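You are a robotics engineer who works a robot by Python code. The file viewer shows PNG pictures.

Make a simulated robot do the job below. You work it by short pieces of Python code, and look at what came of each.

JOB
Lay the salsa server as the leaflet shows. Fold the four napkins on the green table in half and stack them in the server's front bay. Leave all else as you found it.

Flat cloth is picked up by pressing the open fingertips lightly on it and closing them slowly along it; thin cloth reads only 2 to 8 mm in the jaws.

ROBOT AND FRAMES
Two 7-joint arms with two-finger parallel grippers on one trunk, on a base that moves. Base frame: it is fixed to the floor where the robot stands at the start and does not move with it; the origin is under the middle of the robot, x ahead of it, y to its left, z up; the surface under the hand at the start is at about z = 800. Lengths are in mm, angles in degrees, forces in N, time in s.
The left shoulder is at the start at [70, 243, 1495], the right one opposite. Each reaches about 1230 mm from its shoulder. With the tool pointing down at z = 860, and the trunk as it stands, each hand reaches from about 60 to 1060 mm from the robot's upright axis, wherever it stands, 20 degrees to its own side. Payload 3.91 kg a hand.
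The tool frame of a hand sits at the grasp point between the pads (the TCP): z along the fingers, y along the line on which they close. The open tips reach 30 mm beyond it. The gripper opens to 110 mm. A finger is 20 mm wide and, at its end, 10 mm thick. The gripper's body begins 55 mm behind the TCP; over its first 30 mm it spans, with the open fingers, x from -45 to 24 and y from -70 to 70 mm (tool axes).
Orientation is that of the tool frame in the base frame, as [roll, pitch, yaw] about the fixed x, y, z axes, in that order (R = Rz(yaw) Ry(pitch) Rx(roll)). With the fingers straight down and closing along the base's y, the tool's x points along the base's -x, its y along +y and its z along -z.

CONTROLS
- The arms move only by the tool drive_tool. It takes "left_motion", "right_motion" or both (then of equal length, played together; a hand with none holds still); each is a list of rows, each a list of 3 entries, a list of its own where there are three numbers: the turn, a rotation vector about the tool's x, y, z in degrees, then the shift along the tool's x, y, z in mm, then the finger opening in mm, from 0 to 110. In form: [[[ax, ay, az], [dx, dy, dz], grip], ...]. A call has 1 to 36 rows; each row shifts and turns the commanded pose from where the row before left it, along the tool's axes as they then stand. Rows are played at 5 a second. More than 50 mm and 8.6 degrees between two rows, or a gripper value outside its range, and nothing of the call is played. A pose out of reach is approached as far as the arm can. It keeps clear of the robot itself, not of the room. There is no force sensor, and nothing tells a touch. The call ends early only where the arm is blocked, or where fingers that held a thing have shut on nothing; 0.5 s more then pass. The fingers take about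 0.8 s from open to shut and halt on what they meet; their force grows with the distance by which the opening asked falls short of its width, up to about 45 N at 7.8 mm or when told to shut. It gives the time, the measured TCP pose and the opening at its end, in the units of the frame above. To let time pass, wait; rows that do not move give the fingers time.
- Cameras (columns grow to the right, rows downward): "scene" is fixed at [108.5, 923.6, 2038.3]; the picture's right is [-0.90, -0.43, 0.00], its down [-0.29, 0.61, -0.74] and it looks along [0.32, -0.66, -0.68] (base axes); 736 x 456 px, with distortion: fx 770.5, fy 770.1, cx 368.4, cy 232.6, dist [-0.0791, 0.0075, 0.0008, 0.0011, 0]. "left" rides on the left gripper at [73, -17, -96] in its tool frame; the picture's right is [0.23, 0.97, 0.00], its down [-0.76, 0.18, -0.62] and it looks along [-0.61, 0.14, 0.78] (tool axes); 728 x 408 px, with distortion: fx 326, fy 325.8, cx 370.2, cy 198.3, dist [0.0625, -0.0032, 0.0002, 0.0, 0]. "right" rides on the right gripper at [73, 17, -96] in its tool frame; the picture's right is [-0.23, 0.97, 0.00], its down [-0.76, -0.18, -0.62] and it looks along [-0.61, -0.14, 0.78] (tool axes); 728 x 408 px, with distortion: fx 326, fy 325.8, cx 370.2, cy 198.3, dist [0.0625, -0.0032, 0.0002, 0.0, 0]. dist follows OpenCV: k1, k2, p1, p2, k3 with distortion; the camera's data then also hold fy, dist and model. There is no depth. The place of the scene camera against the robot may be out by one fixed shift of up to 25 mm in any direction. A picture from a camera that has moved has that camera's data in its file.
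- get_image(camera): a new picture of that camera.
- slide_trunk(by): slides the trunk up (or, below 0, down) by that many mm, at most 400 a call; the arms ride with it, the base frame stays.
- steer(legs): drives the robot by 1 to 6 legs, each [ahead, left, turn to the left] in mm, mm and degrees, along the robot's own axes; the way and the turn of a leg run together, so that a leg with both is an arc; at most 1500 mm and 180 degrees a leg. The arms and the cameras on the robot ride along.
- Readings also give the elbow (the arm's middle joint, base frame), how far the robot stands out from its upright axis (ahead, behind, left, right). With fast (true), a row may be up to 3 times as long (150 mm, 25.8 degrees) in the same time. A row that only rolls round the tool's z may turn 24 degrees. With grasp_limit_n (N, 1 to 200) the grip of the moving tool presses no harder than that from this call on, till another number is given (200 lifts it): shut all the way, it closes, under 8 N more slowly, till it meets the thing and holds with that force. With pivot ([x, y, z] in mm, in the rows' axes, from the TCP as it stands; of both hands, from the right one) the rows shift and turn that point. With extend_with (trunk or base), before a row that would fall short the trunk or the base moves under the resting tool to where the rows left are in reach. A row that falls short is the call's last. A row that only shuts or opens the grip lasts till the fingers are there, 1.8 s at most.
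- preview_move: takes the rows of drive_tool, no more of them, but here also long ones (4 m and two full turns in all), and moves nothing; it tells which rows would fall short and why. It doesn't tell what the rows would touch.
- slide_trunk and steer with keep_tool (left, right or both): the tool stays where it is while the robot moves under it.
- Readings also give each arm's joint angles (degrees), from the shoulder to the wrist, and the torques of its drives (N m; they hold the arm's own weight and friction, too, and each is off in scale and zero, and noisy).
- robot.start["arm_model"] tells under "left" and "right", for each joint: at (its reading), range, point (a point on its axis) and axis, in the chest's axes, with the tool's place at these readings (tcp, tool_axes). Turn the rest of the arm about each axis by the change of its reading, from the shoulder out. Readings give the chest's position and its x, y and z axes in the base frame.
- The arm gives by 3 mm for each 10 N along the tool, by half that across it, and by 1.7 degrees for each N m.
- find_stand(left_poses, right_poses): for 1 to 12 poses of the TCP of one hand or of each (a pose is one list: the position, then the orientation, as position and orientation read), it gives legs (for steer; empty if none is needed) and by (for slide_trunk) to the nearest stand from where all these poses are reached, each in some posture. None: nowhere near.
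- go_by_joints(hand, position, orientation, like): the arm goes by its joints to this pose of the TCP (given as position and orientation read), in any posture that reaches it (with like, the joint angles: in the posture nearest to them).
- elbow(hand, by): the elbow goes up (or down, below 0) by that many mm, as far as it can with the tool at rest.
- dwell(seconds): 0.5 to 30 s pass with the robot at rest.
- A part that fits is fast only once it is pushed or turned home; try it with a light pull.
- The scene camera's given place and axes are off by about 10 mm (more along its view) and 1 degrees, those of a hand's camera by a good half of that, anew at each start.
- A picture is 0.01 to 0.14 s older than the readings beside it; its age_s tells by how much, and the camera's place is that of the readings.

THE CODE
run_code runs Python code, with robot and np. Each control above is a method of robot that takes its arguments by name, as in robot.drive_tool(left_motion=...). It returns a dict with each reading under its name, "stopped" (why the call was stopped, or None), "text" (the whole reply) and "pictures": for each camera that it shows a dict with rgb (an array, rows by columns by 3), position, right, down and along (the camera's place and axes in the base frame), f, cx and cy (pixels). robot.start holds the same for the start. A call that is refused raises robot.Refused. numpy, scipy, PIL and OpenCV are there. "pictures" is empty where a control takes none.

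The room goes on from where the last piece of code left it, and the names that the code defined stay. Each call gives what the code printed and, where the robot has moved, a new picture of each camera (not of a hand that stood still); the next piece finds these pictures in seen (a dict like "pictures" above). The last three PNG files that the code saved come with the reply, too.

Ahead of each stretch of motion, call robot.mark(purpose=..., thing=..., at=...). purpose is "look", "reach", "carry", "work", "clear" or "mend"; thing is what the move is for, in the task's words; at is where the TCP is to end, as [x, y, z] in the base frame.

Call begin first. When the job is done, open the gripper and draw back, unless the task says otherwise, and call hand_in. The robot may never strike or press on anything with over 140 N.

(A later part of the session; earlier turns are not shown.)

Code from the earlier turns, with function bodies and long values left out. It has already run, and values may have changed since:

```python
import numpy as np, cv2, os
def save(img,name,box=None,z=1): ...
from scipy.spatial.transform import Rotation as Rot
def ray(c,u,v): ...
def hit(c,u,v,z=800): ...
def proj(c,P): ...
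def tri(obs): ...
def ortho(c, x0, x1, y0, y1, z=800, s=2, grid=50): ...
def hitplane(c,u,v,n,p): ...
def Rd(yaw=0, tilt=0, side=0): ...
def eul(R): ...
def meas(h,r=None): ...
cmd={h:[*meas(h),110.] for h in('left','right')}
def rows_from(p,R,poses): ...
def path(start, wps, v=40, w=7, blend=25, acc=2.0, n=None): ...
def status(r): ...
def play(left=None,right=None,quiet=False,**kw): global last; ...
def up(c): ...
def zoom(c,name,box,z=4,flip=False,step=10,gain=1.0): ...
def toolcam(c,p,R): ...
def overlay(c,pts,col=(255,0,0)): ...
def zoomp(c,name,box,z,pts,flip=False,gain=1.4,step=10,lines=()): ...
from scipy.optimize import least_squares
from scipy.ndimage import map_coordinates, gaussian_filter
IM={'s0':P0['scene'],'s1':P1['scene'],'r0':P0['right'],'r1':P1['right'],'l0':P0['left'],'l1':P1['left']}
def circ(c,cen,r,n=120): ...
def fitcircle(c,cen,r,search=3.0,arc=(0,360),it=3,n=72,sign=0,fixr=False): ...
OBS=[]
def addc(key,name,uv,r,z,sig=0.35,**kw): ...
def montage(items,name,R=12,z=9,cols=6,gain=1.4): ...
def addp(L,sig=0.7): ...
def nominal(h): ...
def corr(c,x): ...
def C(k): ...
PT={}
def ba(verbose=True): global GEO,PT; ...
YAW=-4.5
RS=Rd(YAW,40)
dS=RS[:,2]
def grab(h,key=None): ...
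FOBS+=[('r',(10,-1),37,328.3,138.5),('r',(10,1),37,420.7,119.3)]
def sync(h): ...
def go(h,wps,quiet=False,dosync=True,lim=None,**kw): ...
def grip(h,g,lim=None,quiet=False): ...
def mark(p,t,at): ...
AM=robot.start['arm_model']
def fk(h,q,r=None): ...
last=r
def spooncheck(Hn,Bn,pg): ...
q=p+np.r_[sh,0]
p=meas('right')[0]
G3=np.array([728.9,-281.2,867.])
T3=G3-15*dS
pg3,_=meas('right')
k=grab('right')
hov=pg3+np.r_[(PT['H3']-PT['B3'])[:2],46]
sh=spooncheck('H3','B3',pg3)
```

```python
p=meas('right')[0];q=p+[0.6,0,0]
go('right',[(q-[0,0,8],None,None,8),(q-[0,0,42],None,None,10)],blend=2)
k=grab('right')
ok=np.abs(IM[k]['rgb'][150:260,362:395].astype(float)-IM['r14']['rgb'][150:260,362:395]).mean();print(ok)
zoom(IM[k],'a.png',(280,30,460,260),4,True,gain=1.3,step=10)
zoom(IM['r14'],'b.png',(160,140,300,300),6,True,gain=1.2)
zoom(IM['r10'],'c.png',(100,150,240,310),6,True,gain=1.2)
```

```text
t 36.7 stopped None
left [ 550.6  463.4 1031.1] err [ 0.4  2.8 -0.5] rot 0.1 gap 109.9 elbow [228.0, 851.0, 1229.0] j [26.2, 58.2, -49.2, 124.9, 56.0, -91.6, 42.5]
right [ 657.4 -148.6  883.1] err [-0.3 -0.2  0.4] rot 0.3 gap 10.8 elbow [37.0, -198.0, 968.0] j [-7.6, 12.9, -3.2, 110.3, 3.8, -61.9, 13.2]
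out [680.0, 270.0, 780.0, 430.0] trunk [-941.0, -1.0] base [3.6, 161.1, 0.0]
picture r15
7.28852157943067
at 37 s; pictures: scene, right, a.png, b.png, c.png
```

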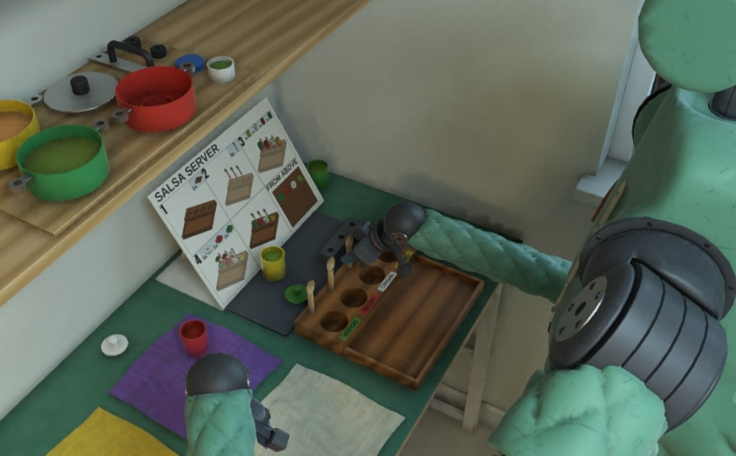

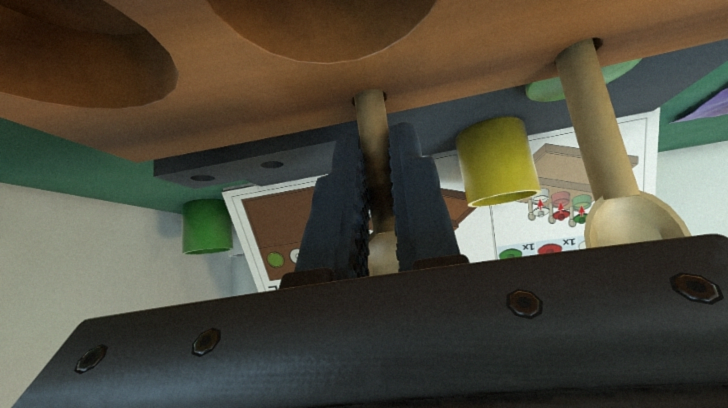

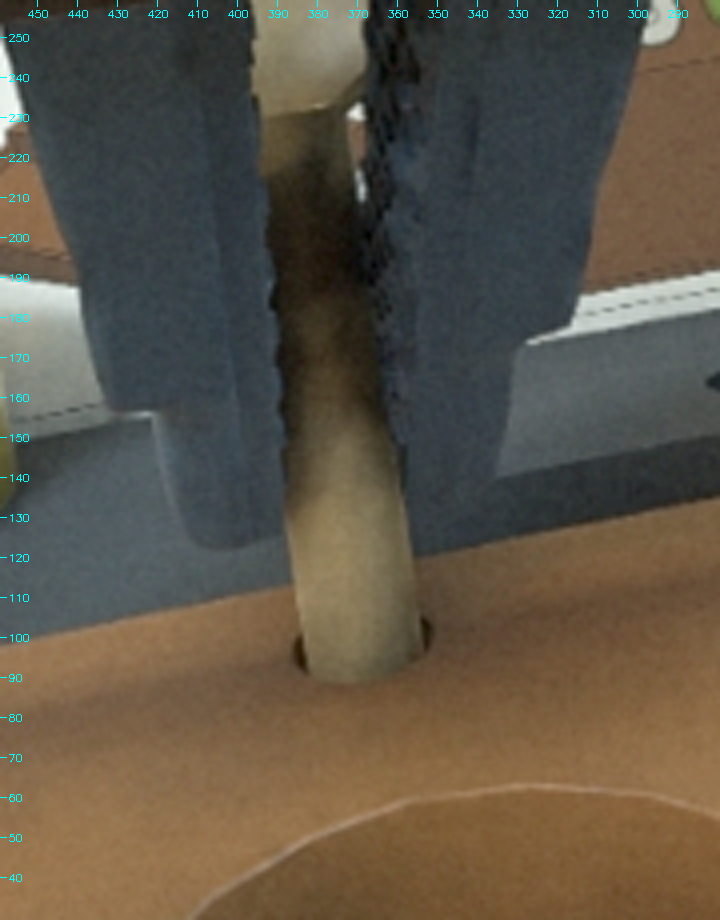

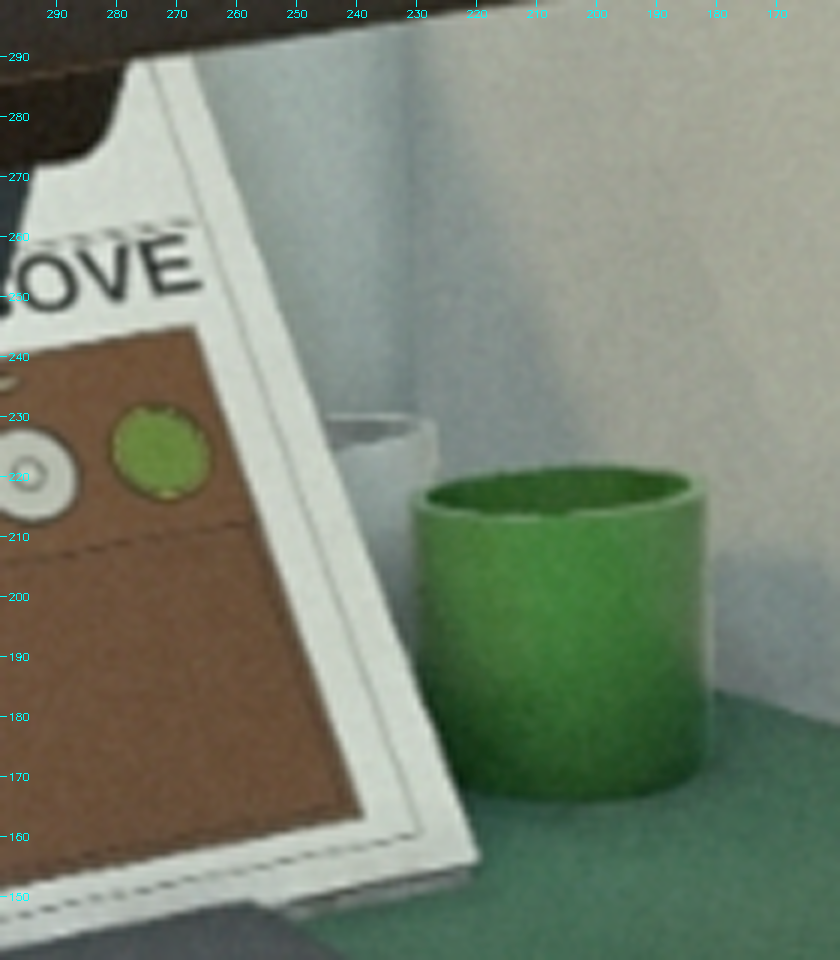

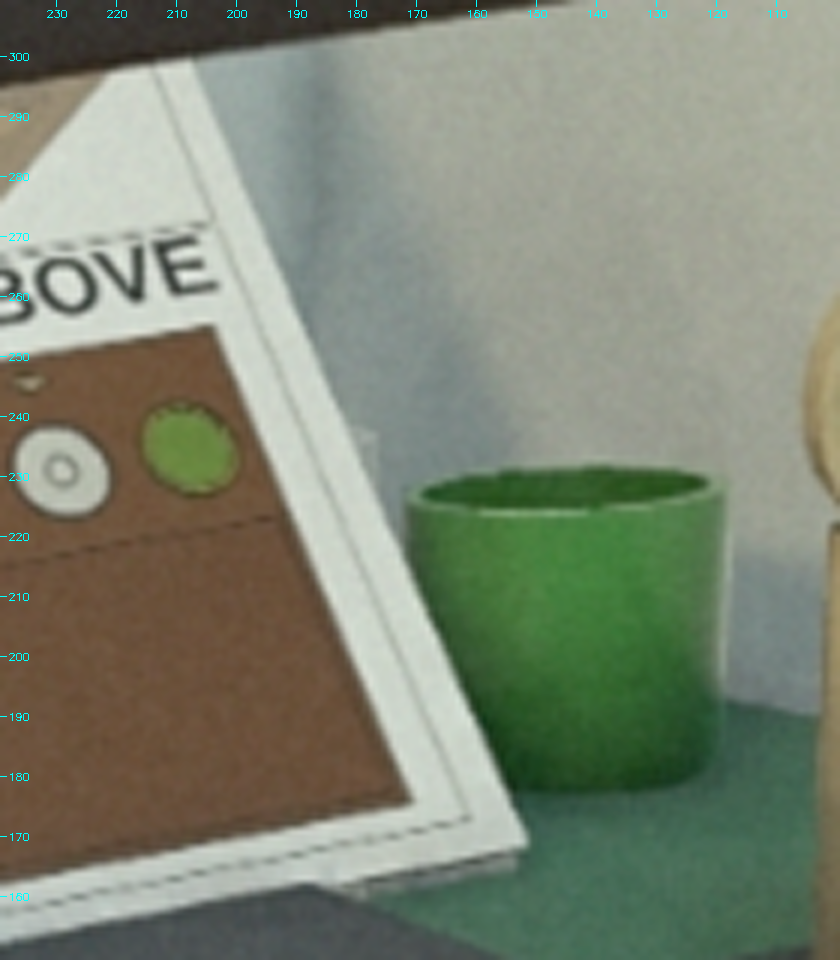

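```python
addp([('r14','Lbr',219.3,155.8),('r14','FAbr',238.7,163.2),('r14','FAtr',267.3,245.2),('r10','Lbr',151.3,168.7),('r10','FAbr',170.3,176),('r10','FAtr',203.7,255.4),('r4','Lbr',91,180.7),('r4','FAbr',110.7,187.5),('r4','FAbl',202.5,169.8),('r4','Lbl',459.5,103.3),('r4','blockFL',124.3,117.2)],0.5)
for k,L in(('r14',['H3','B1','B2','B3']),('r10',['H2','H3','B1','B2']),('r9',['B1','B2']),('r12',['B1','B2'])):
    for n in L: addc(k,n,proj(C(k),PT[n])[0]*1,7.1,PT[n][2],sign=1,search=3) if False else None
def addc2(key,name,r=7.1,sig=0.35,**kw):
    c=C(key);cen,rr,q,res=fitcircle(c,PT[name],r,sign=1,**kw);OBS[:]=[o for o in OBS if o[:2]!=(key,name)];OBS.append((key,name,q[0],q[1],sig));print(key,name,cen-PT[name],round(rr,2),round(res,2))
for k,L in(('r14',['H3','B1','B2','B3']),('r10',['H2','H3','B1','B2']),('r9',['B1','B2']),('r12',['B1','B2'])):
    for n in L: addc2(k,n)
ba(False)
for n in('Lbr','Lbl','FAbr','FAbl','FAtr','W1','W2','W3','W4'):print(n,PT[n])
def fitcyl(obs,c0,R=None):
    # obs: (key,u,v,side) side=+1 if the cylinder lies to the left (+y side) of the ray
    def res(x):
        out=[]
        for k,u,v,sd in obs:
            o,d=ray(C(k),u,v);d=d[:2]/np.linalg.norm(d[:2]);n=np.array([-d[1],d[0]]);out.append((x[:2]-o[:2])@n*sd-(R or x[2]))
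        return out
    f=least_squares(res,[c0[0],c0[1],27]);print(f.x,np.array(f.fun));return f.x
fitcyl([('r14',181.3,210,1),('r14',230.5,208,-1),('r10',118.3,220,1),('r10',171.8,222,-1),('r2',181.7,200,1),('r2',237,205,-1),('r1',291.3,265,1),('r1',325.4,265,-1),('r12',249.6,220,1)],(894,-416))
fitcyl([('r14',226.5,226,1),('r10',176.3,234,1),('r2',231.3,224,1),('r1',308,282,1)],(985,-425),27)
print(hit(C('r14'),240,227.6,860),hit(C('r2'),249,225.5,860))
up_=PT['FAtr']-PT['FAbr'];print('board up',up_,np.degrees(np.arctan2(up_[2],np.hypot(*up_[:2]))))
nb=np.cross(PT['Lbl']-PT['Lbr'],up_);nb/=np.linalg.norm(nb);print(nb*100)
for k,uv in(('r14',(267.3,290)),('r10',(207.5,299.5)),('r2',(258.7,240)),('s1',(266.5,97.5))):print('edge',hitplane(C(k),*uv,nb,PT['FAbr']))
for k,uv in(('r14',(180,184.5)),('r14',(160,178.3)),('r10',(118,192.5)),('r12',(0,105)),('r12',(240,191)),('r14',(0,131))):print('table edge',hit(C(k),*uv,800.5))
zoom(IM['r12'],'a.png',(0,60,300,260),4,True,gain=1.8,step=20)
zoom(IM['r0'],'b.png',(130,80,330,300),4,True,gain=1.8,step=20)
```

```text
r14 H3 [0.3 0.  0. ] 7.17 0.09
r14 B1 [ 0.8 -0.1  0. ] 7.06 0.1
r14 B2 [ 0.9 -0.2  0. ] 6.98 0.1
r14 B3 [ 0.7 -0.2  0. ] 6.96 0.13
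r10 H2 [ 0.1 -0.3  0. ] 7.16 0.08
r10 H3 [ 0.2 -0.2  0. ] 7.14 0.06
r10 B1 [ 0.5 -0.4  0. ] 7.0 0.11
r10 B2 [ 0.7 -0.4  0. ] 6.97 0.15
r9 B1 [ 0.4 -0.3  0. ] 7.09 0.09
r9 B2 [ 0.5 -0.3  0. ] 7.08 0.08
r12 B1 [0.2 0.2 0. ] 7.09 0.08
r12 B2 [ 0.2 -0.   0. ] 7.05 0.07
s [ -1.21 -10.55 -20.53  -0.04   0.09  -0.26] +- [6.45 6.86 4.3  0.23 0.21 0.14]
l [-0.64 -1.95 -7.08 -0.24  0.51 -0.22] +- [1.   0.86 0.88 0.25 0.32 0.16]
r [-3.05  1.56  5.51  0.14 -0.11 -0.62] +- [0.29 0.62 0.82 0.15 0.1  0.08]
zt,zs,f,server [800.9  841.17  -0.41   0.68  -0.25 623.48  10.67  -4.53  77.96  56.14] [1.47 0.65 0.13 0.26 0.65 0.91 0.36 0.12 0.15 0.31]
big [(('s1', 'Sfr'), array([2.9, 2. ])), (('r1', 'blockFL'), array([2.3, 0.4]))]
Lbr [ 846.9 -359.1  805.3]
Lbl [872.5  60.5 804.8]
FAbr [ 853.7 -340.5  816.1]
FAbl [ 861.3 -226.5  815.9]
FAtr [ 902.6 -342.   905.7]
W1 [623.5  10.7 841.2]
W2 [617.3 -67.  841.2]
W3 [ 611.2 -144.8  841.2]
W4 [ 605.  -222.5  841.2]
[ 894.  -416.4   27.1] [-0.4 -0.2 -0.3 -0.3  0.3  0.4  0.   0.2  0.3]
[ 997.4 -434.    27. ] [-0.1  0.3 -0.4  0.2]
[ 994.9 -442.2  860. ] [ 996.3 -437.6  860. ]
board up [49.  -1.5 89.6] 61.3217069796781
[ 87.6  -5.4 -48. ]
edge [ 930.2 -362.3  958.4]
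edge [ 930.6 -361.1  958.9]
edge [ 897.4 -360.6  898.2]
edge [ 990.7 -360.8 1068.6]
table edge [ 916.6 -475.8  800.5]
table edge [ 882.3 -472.6  800.5]
table edge [ 904.3 -473.   800.5]
table edge [ 718.  -462.4  800.5]
table edge [ 919.2 -476.   800.5]
table edge [ 729.  -461.3  800.5]
at 37 s; pictures: a.png, b.png
```

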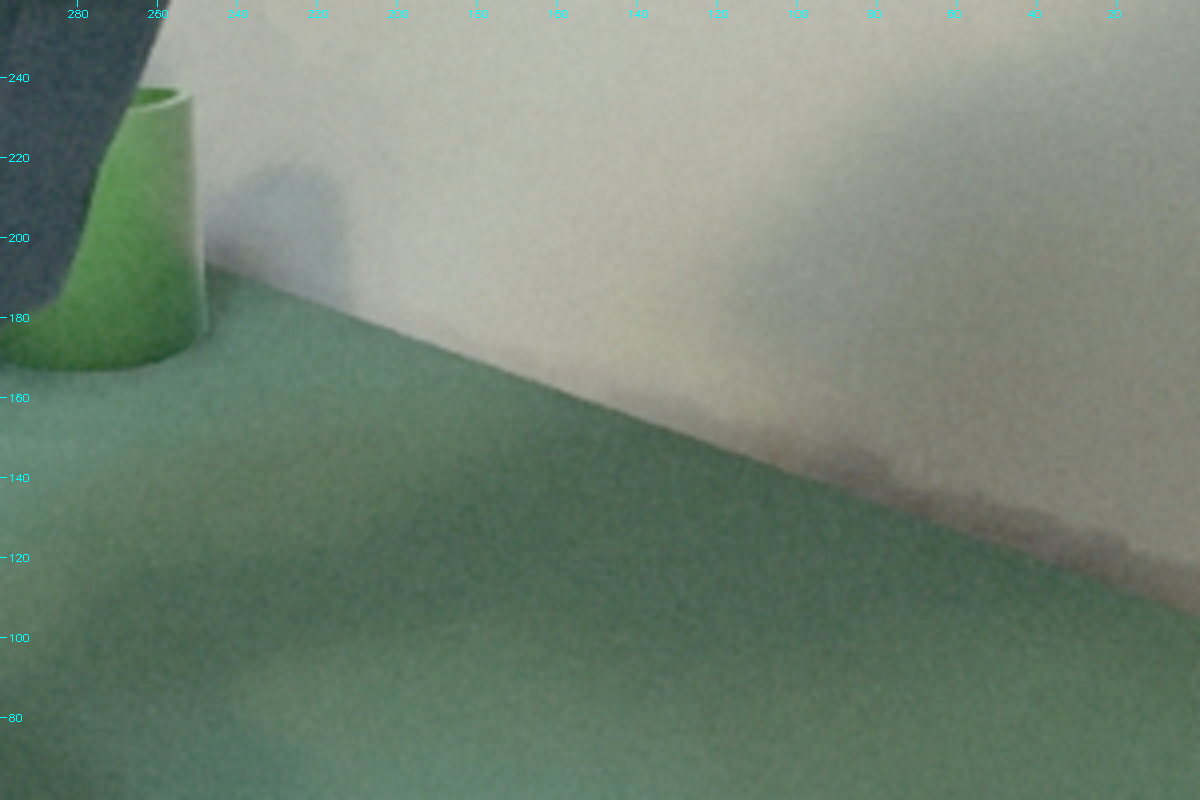

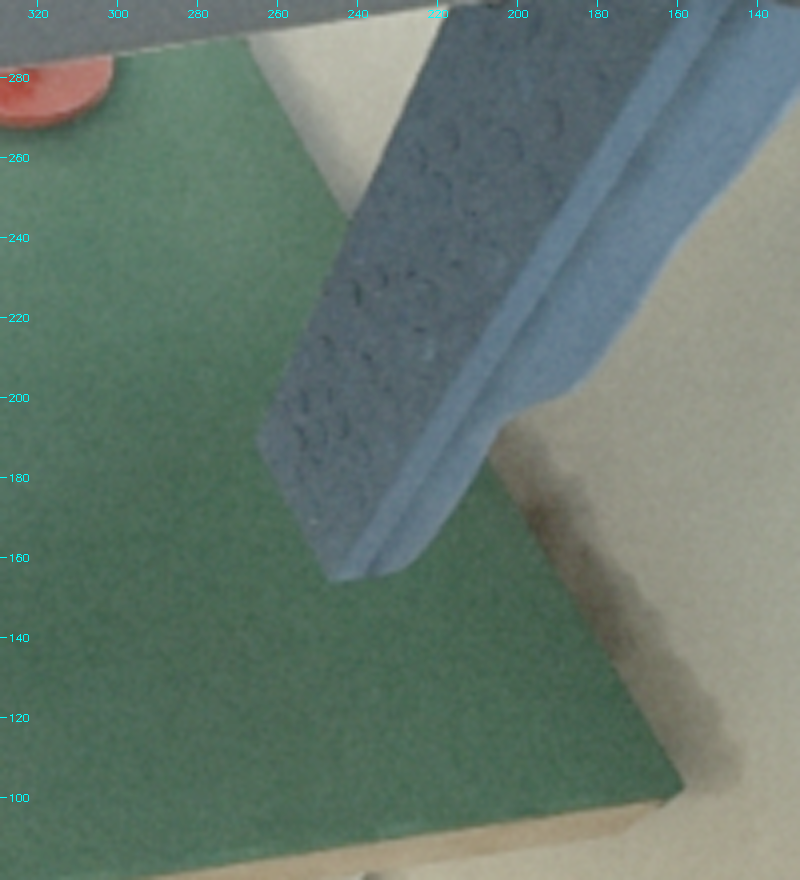

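```python
def colprof(k,u0,u1,v0,v1):
    a=IM[k]['rgb'][v0:v1,u0:u1].astype(float).mean(0);return a
tiles=[]
for k,box in(('r14',(205,235,265,295)),('r10',(160,245,220,305)),('r2',(205,230,265,290)),('r15',(205,245,265,305))):
    x0,y0,x1,y1=box;t=gaussian_filter(IM[k]['rgb'][y0:y1,x0:x1].astype(float),(2,0.6,0));m=np.median(t,(0,1));t=np.clip((t-m)*5+128,0,255).astype(np.uint8);t=cv2.resize(t,None,fx=6,fy=6,interpolation=cv2.INTER_CUBIC)
    for x in range(x0+5,x1,10): cv2.putText(t,str(x),(int((x-x0+.5)*6)-10,17),0,0.35,(255,0,0),1);cv2.line(t,(int((x-x0+.5)*6),0),(int((x-x0+.5)*6),6),(255,0,0))
    tiles.append(t)
save(np.hstack(tiles),'a.png')
t=gaussian_filter(IM['s1']['rgb'][40:200,230:390].astype(float),(0.8,0.8,0));t=np.clip((t-np.median(t,(0,1)))*3+128,0,255).astype(np.uint8)
cc=dict(IM['s1']);im=IM['s1']['rgb'].copy();im[40:200,230:390]=t;cc['rgb']=im;zoom(cc,'b.png',(230,40,390,200),5)
zoom(IM['s3'],'c.png',(400,200,600,456),4,gain=1.5,step=20)
```

```text
at 37 s; pictures: a.png, b.png, c.png
```

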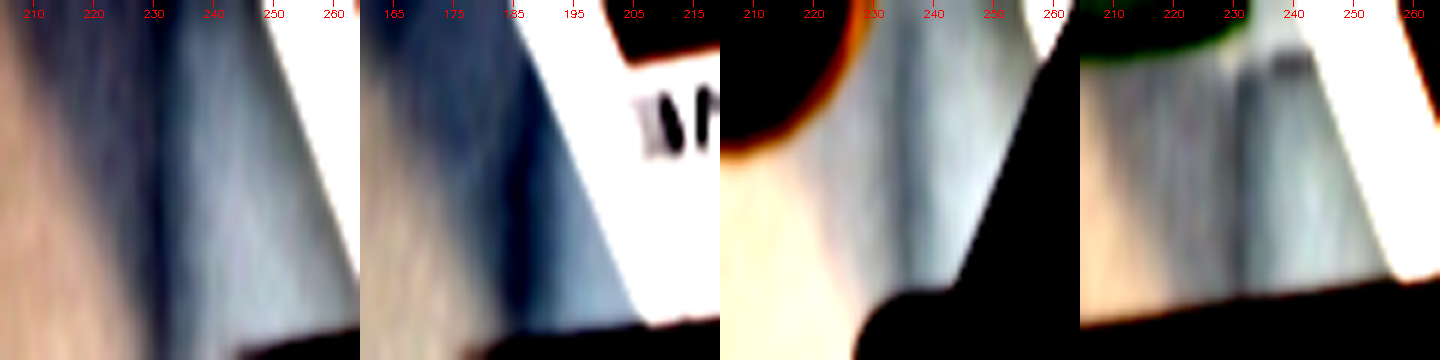

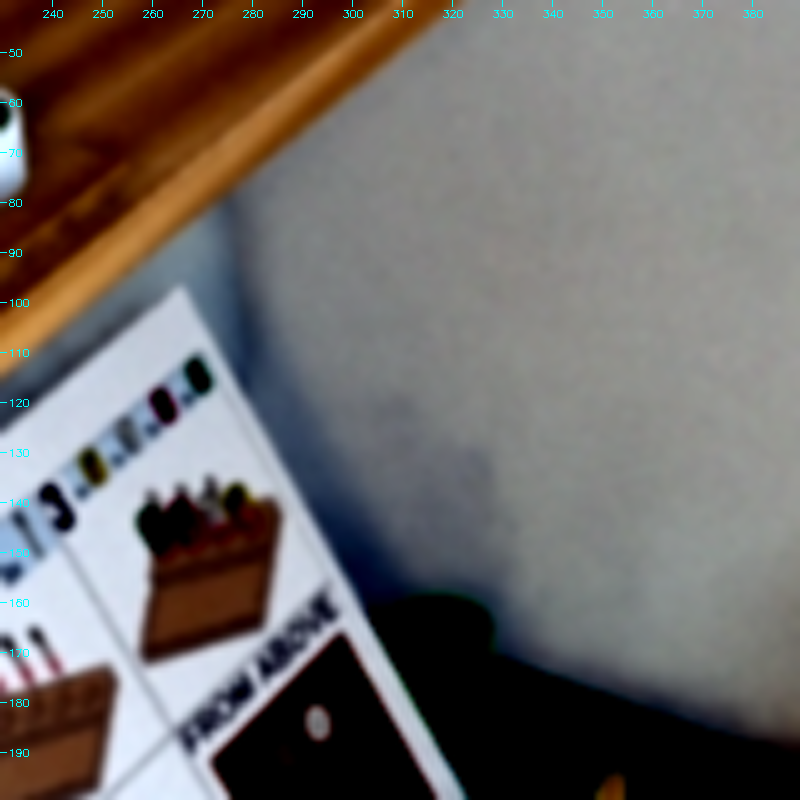

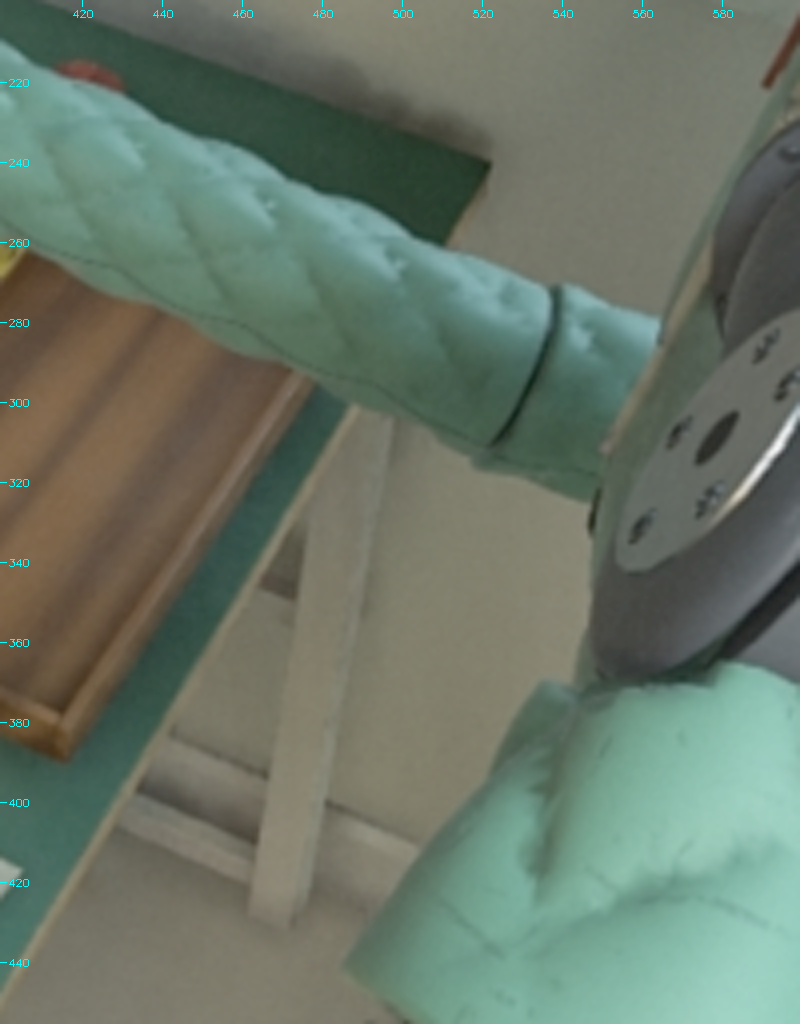

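```python
ob=[('r14',231,275,1),('r10',185.5,290,1),('r2',235.5,265,1),('r15',231,280,1),('r1',303.5,283,1),('s1',277,92,1),('s1',278,102,1)]
fitcyl(ob,(1040,-490),1e-6)
fitcyl(ob[:5],(1040,-490),1e-6)
s1=C('s1');print(hit(s1,492,428,0),hit(s1,504,412,80),hit(s1,443,383,80))
print('back edge',hit(s1,0,419,800.5),hit(s1,160,270,800.5),hit(s1,178,251,800.5))
```

```text
[1051.8 -502.3   27. ] [ 1.   2.4 -0.   1.2 -2.6 -1.3 -0.9]
[1037.5 -492.6   27. ] [ 0.2 -0.1 -0.6  0.5 -0. ]
[ 334.2 -449.1    0. ] [ 311.  -465.4   80. ] [ 519.1 -485.7   80. ]
back edge [1107.5  491.2  800.5] [1072.    20.3  800.5] [1072.1  -49.9  800.5]
at 37 s; pictures: none, as the robot has not moved
```

```python
def fkj(h,q):
    m=AM[h];T=np.eye(4);pts=[];ax=[]
    for i in range(7):
        a=np.array(m['axis'][i]);a=a/np.linalg.norm(a);p=np.array(m['point'][i]);pts.append((T@np.r_[p,1])[:3]);ax.append(T[:3,:3]@a)
        Rr=Rot.from_rotvec(a*(q[i]-m['at'][i]),degrees=True).as_matrix();M=np.eye(4);M[:3,:3]=Rr;M[:3,3]=p-Rr@p;T=T@M
    tcp=(T@np.r_[m['tcp'],1])[:3];R=T[:3,:3]@np.array(m['tool_axes']).T
    J=np.array([np.r_[np.cross(a,tcp-p)/1000,a] for a,p in zip(ax,pts)]).T
    return tcp,R,J,np.array(pts)
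def simik(h,q,poses,chest,W=np.ones(7),sub=3):
    # poses in base frame; chest = chest position (axes taken as level)
    q=np.array(q,float);out=[];chest=np.array(chest,float)
    for P,R,*_ in poses:
        for it in range(sub):
            t,Q,J,pts=fkj(h,q);e=np.r_[(P-chest+[-8,0,4]-t)/1000,Rot.from_matrix(R@Q.T).as_rotvec()]
            Wi=np.diag(1/np.array(W));dq=Wi@J.T@np.linalg.solve(J@Wi@J.T+1e-6*np.eye(6),e);q=q+np.degrees(dq)
        out.append((q.copy(),fkj(h,q)[3][3]+chest))
    return out
tests=[([-1.6,-4.7,-23.9,102.7,-23.4,-67.3,28.8],[670.4,6.8,884.8],[[630,10,932],[678,-228,924],[722.4,-230.5,879]],[8,4,1495],[0.5,9.9,-10.7,103.3,-2.1,-63.5,18.9]),
([-6.2,7.3,-7.4,109.9,-3.5,-63.7,15.3],[664.5,-71.4,882.8],[[625,-68,930],[675,-277,924],[719,-280.8,879]],[9,166,1495],[-1.6,20.2,2.6,100.0,16.4,-58.6,6.2]),
([-1.6,20.2,2.6,100.0,16.4,-58.6,6.2],[719,-280.8,879],[[719,-281,935],[657,-148,935],[657.4,-148.6,883]],[9,166,1495],[-7.6,12.9,-3.2,110.3,3.8,-61.9,13.2]),
([0.2,0.2,-7.4,102.5,-8.0,-63.3,12.9],[726.3,-181.4,878.3],[[726,-181,936],[670,7,936],[670.4,6.8,884.8]],[8,4,1495],[-1.6,-4.7,-23.9,102.7,-23.4,-67.3,28.8])]
for q0,p0,w,ch,qe in tests:
    o=simik('right',q0,path([np.array(p0),RS,30],[(x,RS) for x in w],v=20),ch);print(o[-1][0],qe,o[-1][1])
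pl=path([np.array([767.2,194.9,960]),Rd(0),1],[((438,458,1052),Rd(-12))],v=20)
print(simik('left',[39.7,34.2,-54.1,92.7,50.4,-92.9,44.2],pl,[6,4,1495])[-1],[13.5,86.5,-46.8,132.5,63.2,-68.5,37.5])
pl=path([np.array([438,458,1052.]),Rd(-12),1],[((549.8,302.5,1030.2),Rd(-12))],v=20)
print(simik('left',[13.5,86.5,-46.8,132.5,63.2,-68.5,37.5],pl,[6,4,1495])[-1],[26.1,58.4,-49.2,125.0,55.9,-91.5,42.5])
c=C('r1');zoomp(c,'a.png',(330,0,660,140),4,[],gain=2,lines=[circ(c,np.r_[PT[n][:2],z],29) for n in('W2','W3','W4') for z in(809,)],step=20)
zoom(c,'b.png',(330,0,660,140),4,gain=2,step=20)
```

```text
[ -0.2   9.8 -10.7 103.7  -2.5 -63.7  19. ] [0.5, 9.9, -10.7, 103.3, -2.1, -63.5, 18.9] [ 107.7 -325.2  961.8]
[ -2.3  20.2   2.8 100.3  16.4 -58.8   6.3] [-1.6, 20.2, 2.6, 100.0, 16.4, -58.6, 6.2] [  90.4 -266.2  987.9]
[ -8.3  12.7  -3.  110.7   3.8 -62.5  13.1] [-7.6, 12.9, -3.2, 110.3, 3.8, -61.9, 13.2] [  34.5 -194.9  967.8]
[ -4.5 -10.6 -19.  102.8 -26.2 -64.6  22.3] [-1.6, -4.7, -23.9, 102.7, -23.4, -67.3, 28.8] [  66.4 -128.   965.5]
(array([ 13.5,  86.7, -47.4, 132.4,  63.6, -68.3,  37.3]), array([ 106.4,  783.4, 1446. ])) [13.5, 86.5, -46.8, 132.5, 63.2, -68.5, 37.5]
(array([ 25.6,  58.2, -49. , 124.7,  56.3, -91.8,  42.2]), array([ 224.8,  690. , 1229.4])) [26.1, 58.4, -49.2, 125.0, 55.9, -91.5, 42.5]
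at 37 s; pictures: a.png, b.png
```

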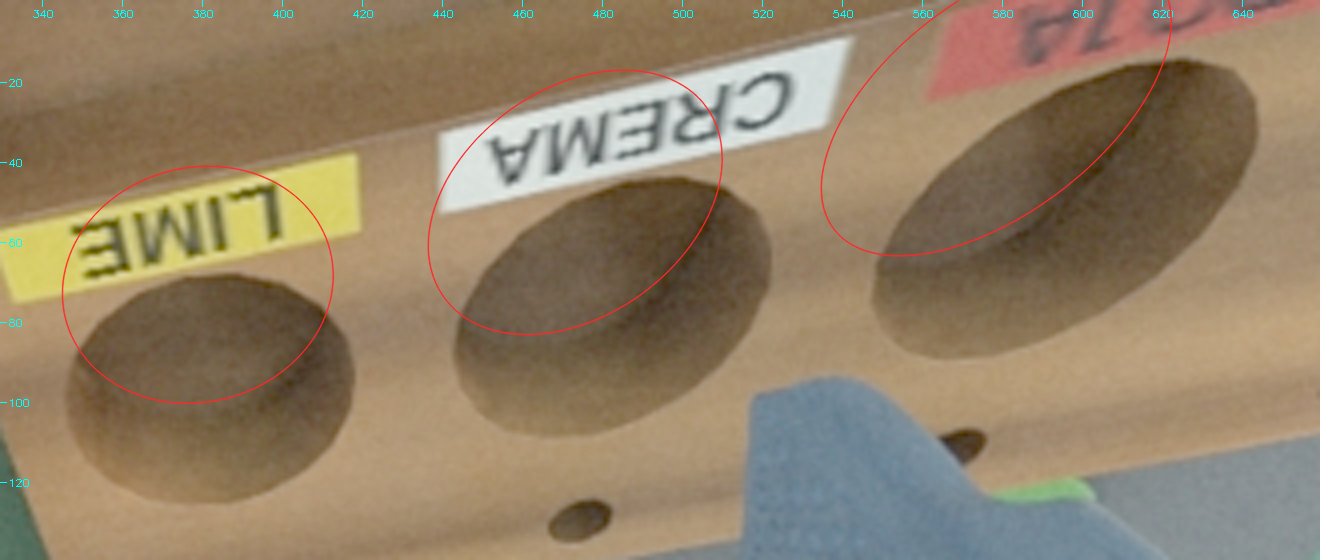

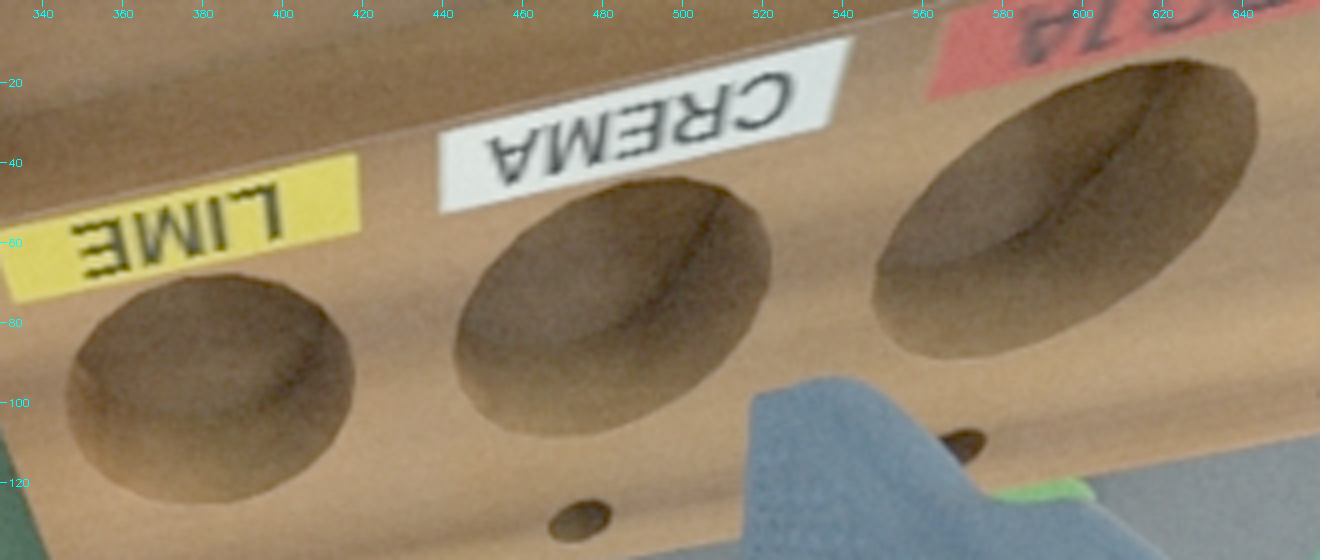

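```python
def wall_y(x): return -441.6-0.060*(x-352.5)-8
def clear_right(q,chest):
    t,Q,J,pts=fkj('right',q);pts=pts+chest;S,E,Wr=pts[1],pts[3],pts[5];m=[]
    for a,b,r0,r1_ in((S,E,75,72),(E,Wr,70,47)):
        for u in np.linspace(0,1,25):
            P=a+(b-a)*u;r=r0+(r1_-r0)*u
            dw=P[1]-wall_y(P[0])-r
            d=np.array([max(P[0]-260,0),max(P[1]-(wall_y(P[0])+48),0),max(990-P[2],P[2]-1050,0)]);m.append((dw,np.linalg.norm(d)-r))
    return np.min(m,0)
def check(h,poses,q=None,chest=None,every=4,show=True):
    q=q if q is not None else last[h+'_joint angles'];chest=np.array(chest if chest is not None else last['chest position'])
    o=simik(h,q,poses,chest)
    if show:
        for i in list(range(every-1,len(o)-1,every))+[len(o)-1]: print(i,poses[i][0],'elbow',o[i][1],'q',o[i][0],clear_right(o[i][0],chest) if h=='right' else '')
    if h=='right':print('min wall,sill',np.min([clear_right(x[0],chest) for x in o],0))
    return o[-1][0]
RC=Rd(-5,45);dC=RC[:,2]
GC=np.array([894,-416.4,852.]);TG=GC-16*dC
p=meas('right')[0]
a=path([p,RS,34],[(p-62*dS,RS,34,28),((640,-250,935),RC,60),((770,-390,905),RC,70),(TG-60*dC,RC,70),(TG,RC,70)],blend=40)
q=check('right',a)
W1=PT['W1'];PW=lambda n:np.r_[PT[n][:2],864.]-16*dC
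b=path([TG,RC,0],[(TG+[-10,0,20],RC),(TG+[-90,10,62],RC),((690,-300,928),RC),((600,-215,928),RC),(PW('W1')+[-10,0,50],RC),(PW('W1'),RC)],blend=40)
q=check('right',b,q)
TW=np.array([997,-434,852.])-16*dC
c_=path([PW('W1'),RC,0],[(PW('W1')-50*dC,RC),((590,-200,925),RC),((690,-300,925),RC),((800,-410,890),RC),(TW+[-60,6,10],RC),(TW,RC)],blend=40)
q=check('right',c_,q)
```

```text
3 [ 623.6 -169.1  930.5] elbow [   4.7 -216.7  975.7] q [-11.5  14.9  -0.7 118.2   6.1 -65.8  13.2] [140.   92.6]
7 [ 684.2 -297.6  924.8] elbow [  46.1 -291.3  997.8] q [ -7.3  22.9   5.2 107.8  17.6 -56.8   8.6] [67.9 19.9]
11 [ 792.4 -396.2  905.4] elbow [ 152.9 -334.4 1025.2] q [  5.2  28.1   3.5  88.6  26.5 -50.9   1.6] [ 31.2 -16.8]
15 [ 882.7 -415.4  863.3] elbow [ 249.4 -318.8 1044.3] q [ 17.   26.5  -0.9  70.1  28.5 -44.   -4.3] [22.2  4.6]
min wall,sill [ 22.2 -16.8]
3 [ 792.2 -398.1  921.6] elbow [ 152.9 -340.9 1028.8] q [  5.3  28.9   3.6  90.   26.8 -52.3   2.3] [ 24.8 -23.2]
7 [ 681.2 -292.   927.9] elbow [  43.5 -294.2  999.2] q [ -7.6  23.3   4.5 108.7  17.1 -57.1   9.8] [64.9 16.9]
11 [ 600.4 -170.7  927.5] elbow [ -31.6 -213.5  980.7] q [-15.5  14.5   0.  120.    4.3 -60.   14. ] [141.1  93.3]
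15 [602.  -14.5 925.6] elbow [-21.1 -94.8 961.5] q [-13.8   2.5 -10.5 119.8 -12.6 -62.7  17.1] [260.4 213.3]
18 [612.2  11.7 875.3] elbow [-17.4 -75.6 960.7] q [-13.4   0.6 -11.9 113.3 -15.9 -57.3  19.2] [279.6 231.8]
min wall,sill [ 21.9 -23.2]
3 [581.2 -54.1 915.3] elbow [ -46.5 -127.8  968.6] q [-16.7   5.9  -8.1 121.1  -8.9 -60.6  17. ] [225.8 178.7]
7 [ 602.  -207.6  924.7] elbow [ -32.6 -245.8  990.5] q [-15.9  18.    1.9 118.8   8.2 -58.4  13.9] [108.7  60.7]
11 [ 711.  -321.   918.2] elbow [  71.  -314.  1007.6] q [ -4.5  25.7   3.8 103.4  19.7 -54.8   9. ] [46.7 -1.3]
15 [ 829.8 -413.7  886.1] elbow [ 191.1 -342.4 1038.2] q [ 10.   29.3   0.2  80.5  28.5 -47.2   0.3] [ 20.8 -22.5]
19 [ 976.  -432.   864.9] elbow [ 355.4 -307.6 1096. ] q [ 30.9  25.6  -6.3  50.8  32.5 -38.6 -10.2] [11.2 69.7]
20 [ 985.7 -433.   863.3] elbow [ 368.  -304.  1103.2] q [ 32.6  25.2  -6.6  48.1  33.  -37.6 -11.4] [10.8 83.6]
min wall,sill [ 10.8 -25.3]
at 37 s; pictures: none, as the robot has not moved
```

```python
p=meas('right')[0]
mark('clear','third spoon',p-60*dS)
grip('right',34,quiet=True)
RY=Rd(YAW,15);dY=RY[:,2]
sync('left');sync('right')
pr=path(cmd['right'],[(p-62*dS,RS,34,26),((640,-165,1000),Rd(YAW,25),60,34),((725,-185,1000),RY,74,34)],blend=25)
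pl=path(cmd['left'],[((745,100,975),RY,74)],v=42)
n=max(len(pr),len(pl))
pr=path(cmd['right'],[(p-62*dS,RS,34,26),((640,-165,1000),Rd(YAW,25),60,34),((725,-185,1000),RY,74,34)],blend=25,n=n)
pl=path(cmd['left'],[((745,100,975),RY,74)],v=42,n=n)
check('right',pr);check('left',pl)
mark('reach','yellow and red cups',[755,-75,1000])
play(left=pl,right=pr)
if not last['stopped']:
    r=robot.steer(legs=[[30,110,0]]);last=r;print(r['text'])
```

```text
3 [ 625.  -146.5  923.7] elbow [   9.5 -202.   971.3] q [-10.9  13.4  -2.4 117.8   4.1 -66.9  13.7] [155. 108.]
7 [ 656.7 -168.8  999.4] elbow [ 120.7 -228.5  977.2] q [  1.2  16.3  -1.3 117.8  12.9 -95.2  12.6] [135.2  87.7]
11 [ 725. -185. 1000.] elbow [ 208.9 -230.7  994.2] q [  11.1   16.6   -2.3  106.8   15.5 -102.1   11.1] [138.2  90.2]
min wall,sill [135.2  87.7]
3 [ 609.1  354.4 1014.1] elbow [ 299.4  763.7 1158.4] q [ 30.7  44.3 -53.4 119.   47.5 -95.4  48. ] 
7 [686.9 208.8 991.8] elbow [ 379.3  630.9 1111.1] q [ 36.2  27.7 -58.5 106.5  37.1 -95.   52.8] 
11 [745. 100. 975.] elbow [ 425.   525.8 1103.8] q [ 39.9  16.1 -61.5  93.9  30.3 -91.4  55.2] 
t 41.1 stopped None
left [744.9 100.5 974.9] err [-0.1  0.5 -0.1] rot 0.2 gap 74.9 elbow [424.0, 527.0, 1102.0] j [40.1, 16.4, -61.1, 94.5, 30.2, -91.5, 55.1]
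right [ 725.1 -184.6 1000.5] err [0.1 0.4 0.5] rot 0.1 gap 73.7 elbow [209.0, -231.0, 993.0] j [11.4, 16.4, -2.4, 107.3, 15.3, -102.1, 11.1]
out [770.0, 270.0, 450.0, 470.0] trunk [-941.0, -1.0] base [3.6, 161.1, 0.0]
t: 43.0
left_position: [773.7, 214.9, 974.9]
left_orientation: [-179.8, 14.8, 175.4]
left_finger_gap: 74.9
left_joint angles: [40.0, 16.5, -61.1, 94.7, 30.2, -91.6, 55.2]
left_joint torques: [39.52, -3.61, 11.67, 11.9, -0.31, -0.06, 0.01]
left_elbow: [454.0, 641.0, 1102.0]
right_position: [754.0, -70.8, 1000.5]
right_orientation: [180.0, 15.0, 175.5]
right_finger_gap: 73.7
right_joint angles: [11.4, 16.4, -2.3, 107.3, 15.4, -102.1, 11.1]
right_joint torques: [18.73, 12.67, 4.74, 22.83, -0.22, 0.47, 0.05]
right_elbow: [237.0, -117.0, 993.0]
trunk travel left (down, up): [-940.0, 0.0]
robot x, y, heading: [28.6, 280.1, -0.3]
stands out: [770.0, 270.0, 450.0, 470.0]
chest position: [42.4, 278.0, 1494.2]
chest axes: [[1.0, -0.003, -0.0088], [0.003, 1.0, -0.0001], [0.0088, 0.0001, 1.0]]
at 43 s; pictures: scene, right, left
```

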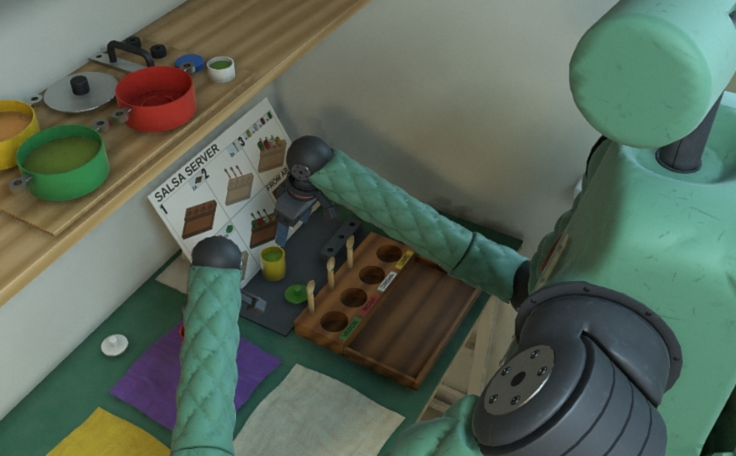

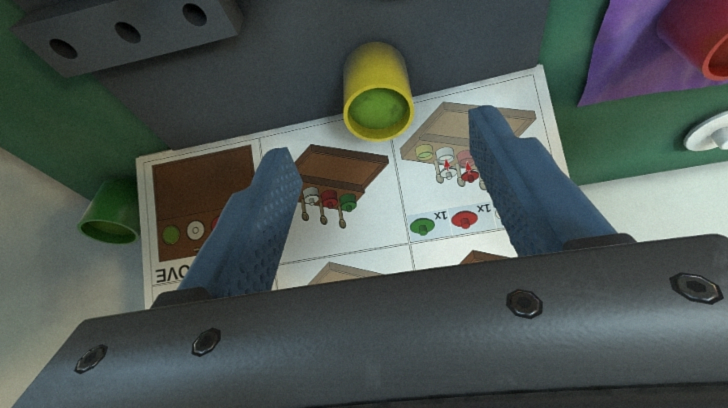

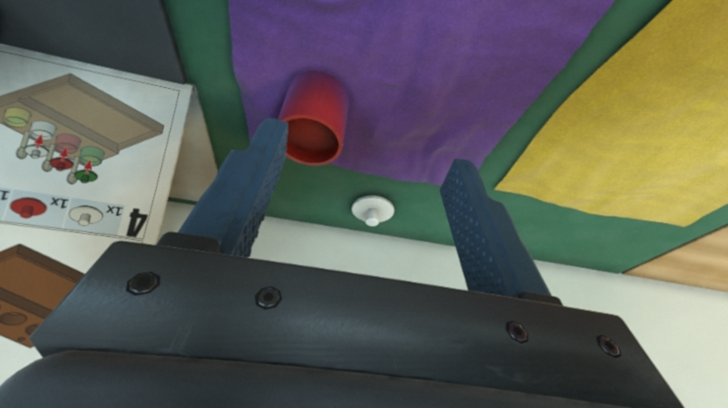

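```python
def pose_from_cam(c,h):
    n=nominal(h[0]);M=np.stack([c['right'],c['down'],c['along']],1);N=np.stack([n['right'],n['down'],n['along']],1)
    R=Rot.from_matrix(M@N.T).as_matrix();return np.array(c['position'])-R@n['position'],R
def settle():
    for h in('left','right'):
        c=robot.get_image(camera=h)['pictures'][h];p,R=pose_from_cam(c,h);print(h,'settled by',p-meas(h)[0])
        last[h+'_position']=list(p);last[h+'_orientation']=list(eul(R));cmd[h][0],cmd[h][1]=p,R
settle()
kr=grab('right');kl=grab('left')
cy_,ry_,qy,_=fitcircle(C(kr),(825.8,-82.2,866),27,search=3);print('yellow',cy_,ry_,_)
zoomp(C(kr),'a.png',(320,30,440,150),6,[],lines=[circ(C(kr),cy_,ry_)])
cr_,rr_,qr,_=fitcircle(C(kl),(862.6,172.1,861),27,search=3,arc=(-40,140));print('red',cr_,rr_,_)
zoomp(C(kl),'b.png',(260,60,410,240),5,[],lines=[circ(C(kl),cr_,rr_),circ(C(kl),(862.6,172.1,802),27)])
cr0,rr0,qr0,_=fitcircle(C('l0'),(862.6,172.1,861),27,search=3,arc=(-100,100));print('red l0',cr0,rr0,_)
montage([(kl,'Lbl',193,84),(kl,'Pfl',468,187),(kl,'Yfr',495,188),(kr,'Lbl',542,65),(kr,'Lbr',136,158),(kr,'Pfr',578,105),('l0','Pfr',241.5,210)],'c.png',cols=4)
```

```text
left settled by [ 0.4 -0.3  0.4]
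right settled by [-0.4 -0.1 -0.3]
picture r16
picture l3
yellow [825.8 -83.6 866. ] 26.048227297755506 0.2854086587649718
red [861.8 170.7 861. ] 27.69563942819375 0.15567268838505477
red l0 [863.8 167.3 861. ] 22.709392409561755 0.30616918206957777
at 43 s; pictures: a.png, b.png, c.png
```

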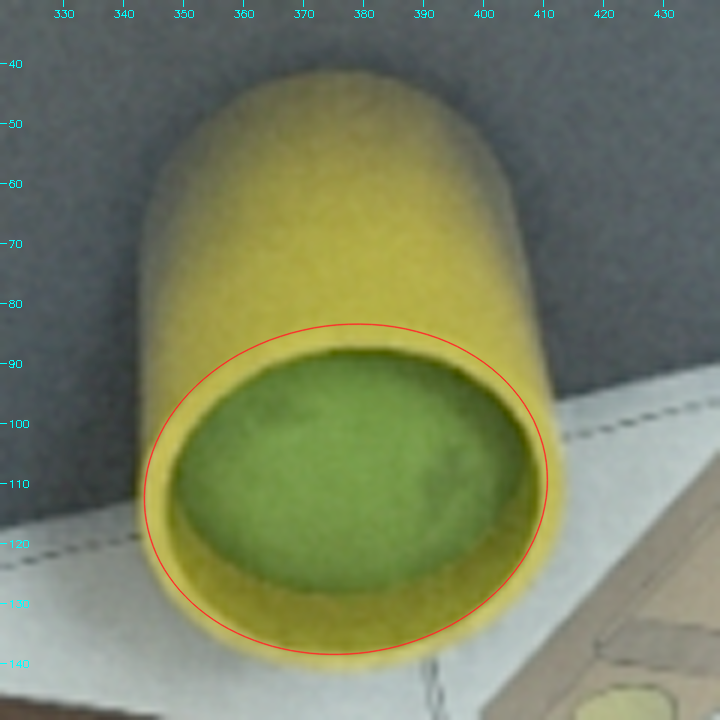

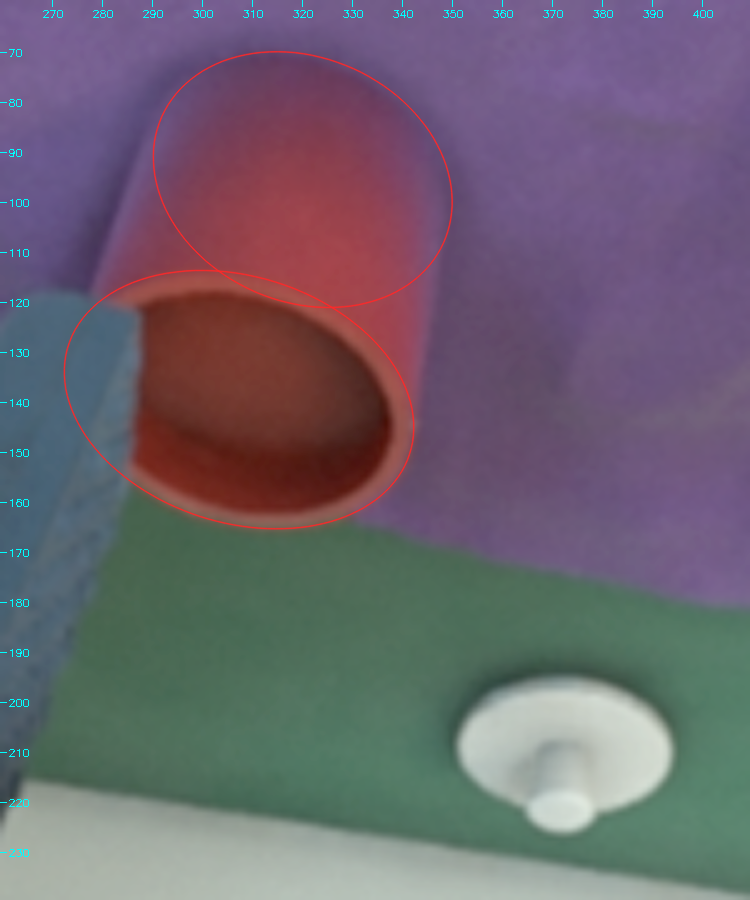

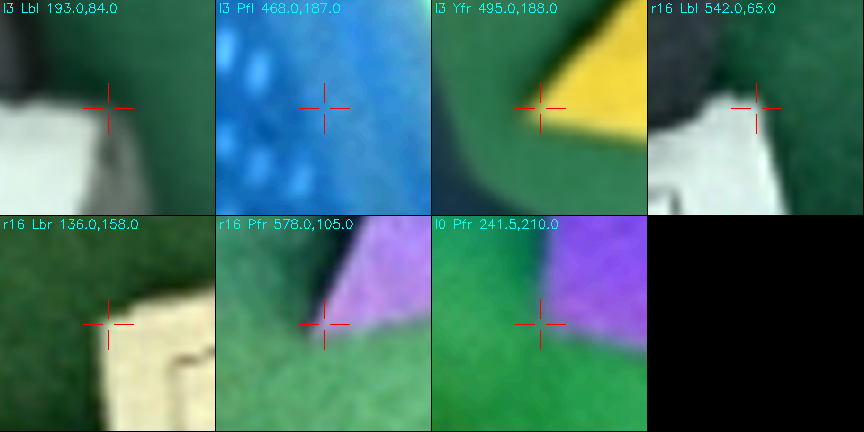

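```python
addp([('l3','Lbl',192.3,84.7),('l3','Yfr',492.5,189.5),('r16','Pfr',576.3,106.7),('l0','Pfr',241.7,210.3),('s1','Pfr',188.5,312.3),('r16','Lbr',135,158.5)],0.7)
PT['YC']=np.array([826,-83,866.]);PT['RCup']=np.array([862.6,170,861.])
def addc3(key,name,r,sig=0.5,sign=1,**kw):
    c=C(key);cen,rr,q,res=fitcircle(c,PT[name],r,sign=sign,**kw);OBS[:]=[o for o in OBS if o[:2]!=(key,name)];OBS.append((key,name,q[0],q[1],sig));print(key,name,cen,round(rr,2),round(res,2))
addc3('r16','YC',23.5);addc3('r1','YC',23.5);addc3('r2','YC',23.5,search=2);addc3('r14','YC',23.5,search=2);addc3('s1','YC',23.5,search=1.5)
addc3('l3','RCup',23.5,arc=(-30,200));addc3('l0','RCup',23.5);addc3('s1','RCup',23.5,search=1.5);addc3('r4','RCup',23.5,search=2)
for n in('B1','B2','B3'):addc2('r16',n)
FOBS+=[('l',(10,-1),74.9,287.5,121),('l',(10,1),74.9,455.5,158.5)]
ba(False);print(PT['YC'],PT['RCup'],PT['Pfr'])
```

```text
r16 YC [827.5 -83.1 866. ] 24.51 0.1
r1 YC [831.5 -80.9 866. ] 24.08 0.26
r2 YC [832.  -80.6 866. ] 24.64 0.25
r14 YC [833.2 -80.9 866. ] 24.6 0.27
s1 YC [828.4 -83.6 866. ] 24.26 0.36
l3 RCup [861.7 170.9 861. ] 24.02 0.07
l0 RCup [861.9 171.8 861. ] 24.0 0.09
s1 RCup [862.3 172.4 861. ] 24.09 0.26
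r4 RCup [861.5 170.3 861. ] 23.93 0.3
r16 B1 [-0.2 -0.3  0. ] 7.01 0.07
r16 B2 [-0.1 -0.2  0. ] 7.03 0.07
r16 B3 [ 0.5 -0.1  0. ] 7.0 0.08
s [ -0.76 -10.87 -19.56  -0.05   0.09  -0.23] +- [6.   6.54 3.7  0.21 0.2  0.13]
l [-0.63 -1.81 -7.36 -0.22  0.48 -0.31] +- [0.7  0.77 0.77 0.22 0.23 0.12]
r [-3.05  1.91  5.    0.24 -0.12 -0.62] +- [0.26 0.56 0.69 0.14 0.09 0.07]
zt,zs,f,server [800.89 841.44  -0.36   0.84  -0.35 622.95  10.65  -4.53  77.94  56.08] [1.32 0.58 0.12 0.24 0.62 0.75 0.33 0.11 0.14 0.3 ]
big [(('s1', 'Sfr'), array([2.9, 2. ])), (('r1', 'blockFL'), array([2.5, 0.4]))]
[825.8 -82.3 867.9] [862.4 171.1 860.6] [935.   99.7 803.7]
at 43 s; pictures: none, as the robot has not moved
```

```python
c=C('r16')
for z in(803,805,807,809):print(z,np.linalg.norm(hit(c,376,41,z)[:2]-PT['YC'][:2]))
TY=PT['YC']-[0,0,9]-16*dY;TR=PT['RCup']-[0,0,9]-16*dY
def both(wl,wr,dosync=True,lim=None,quiet=False,dry=False,**kw):
    if dosync: sync('left');sync('right')
    n=max(len(path(cmd['left'],wl,**kw)),len(path(cmd['right'],wr,**kw)))
    pl=path(cmd['left'],wl,n=n,**kw);pr=path(cmd['right'],wr,n=n,**kw)
    if dry:
        check('left',pl);check('right',pr)
        print(robot.preview_move(left_motion=rows_from(*cmd['left'][:2],pl[:36]),right_motion=rows_from(*cmd['right'][:2],pr[:36]))['text']);return pl,pr
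    k={'grasp_limit_n':lim} if lim else {}
    return play(left=pl,right=pr,quiet=quiet,**k)
def grip2(gl,gr,lim=None,quiet=False):
    k={'grasp_limit_n':lim} if lim else {}
    return play(left=[(cmd['left'][0],cmd['left'][1],gl)],right=[(cmd['right'][0],cmd['right'][1],gr)],quiet=quiet,**k)
mark('reach','yellow and red cups',TY)
both([(TR-50*dY,RY,74,30),(TR,RY,74,16)],[(TY-50*dY,RY,74,30),(TY,RY,74,16)],blend=15)
grip2(0,0,20)
pY=meas('right')[0];pR=meas('left')[0]
kr=grab('right');kl=grab('left')
```

```text
803 23.420048758963578
805 24.45456729523977
807 25.490369566310314
809 26.52730519599041
t 45.8 stopped None
left [858.  169.9 867.9] err [-0.3 -1.5  0.9] rot 0.3 gap 74.9 elbow [475.0, 554.0, 1106.0] j [42.1, 7.3, -62.5, 70.3, 28.3, -77.6, 48.9]
right [821.5 -83.6 874.9] err [-0.2 -1.7  0.5] rot 0.0 gap 73.7 elbow [268.0, -102.0, 999.0] j [14.8, 14.9, -4.7, 88.2, 13.6, -86.5, 8.3]
out [860.0, 270.0, 370.0, 450.0] trunk [-940.0, 0.0] base [28.5, 279.7, -0.3]
t 47.4 stopped None
left [857.3 170.1 867.9] err [-1.  -1.3  0.9] rot 0.1 gap 54.5 elbow [475.0, 555.0, 1105.0] j [42.0, 7.3, -62.6, 70.5, 28.0, -77.6, 49.0]
right [821.5 -83.4 875.3] err [-0.2 -1.5  0.9] rot 0.1 gap 55.7 elbow [268.0, -102.0, 999.0] j [14.9, 14.9, -4.7, 88.2, 13.7, -86.7, 8.3]
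out [860.0, 270.0, 370.0, 450.0] trunk [-940.0, 0.0] base [28.5, 279.7, -0.3]
picture r17
picture l4
at 47 s; pictures: scene, right, left
```

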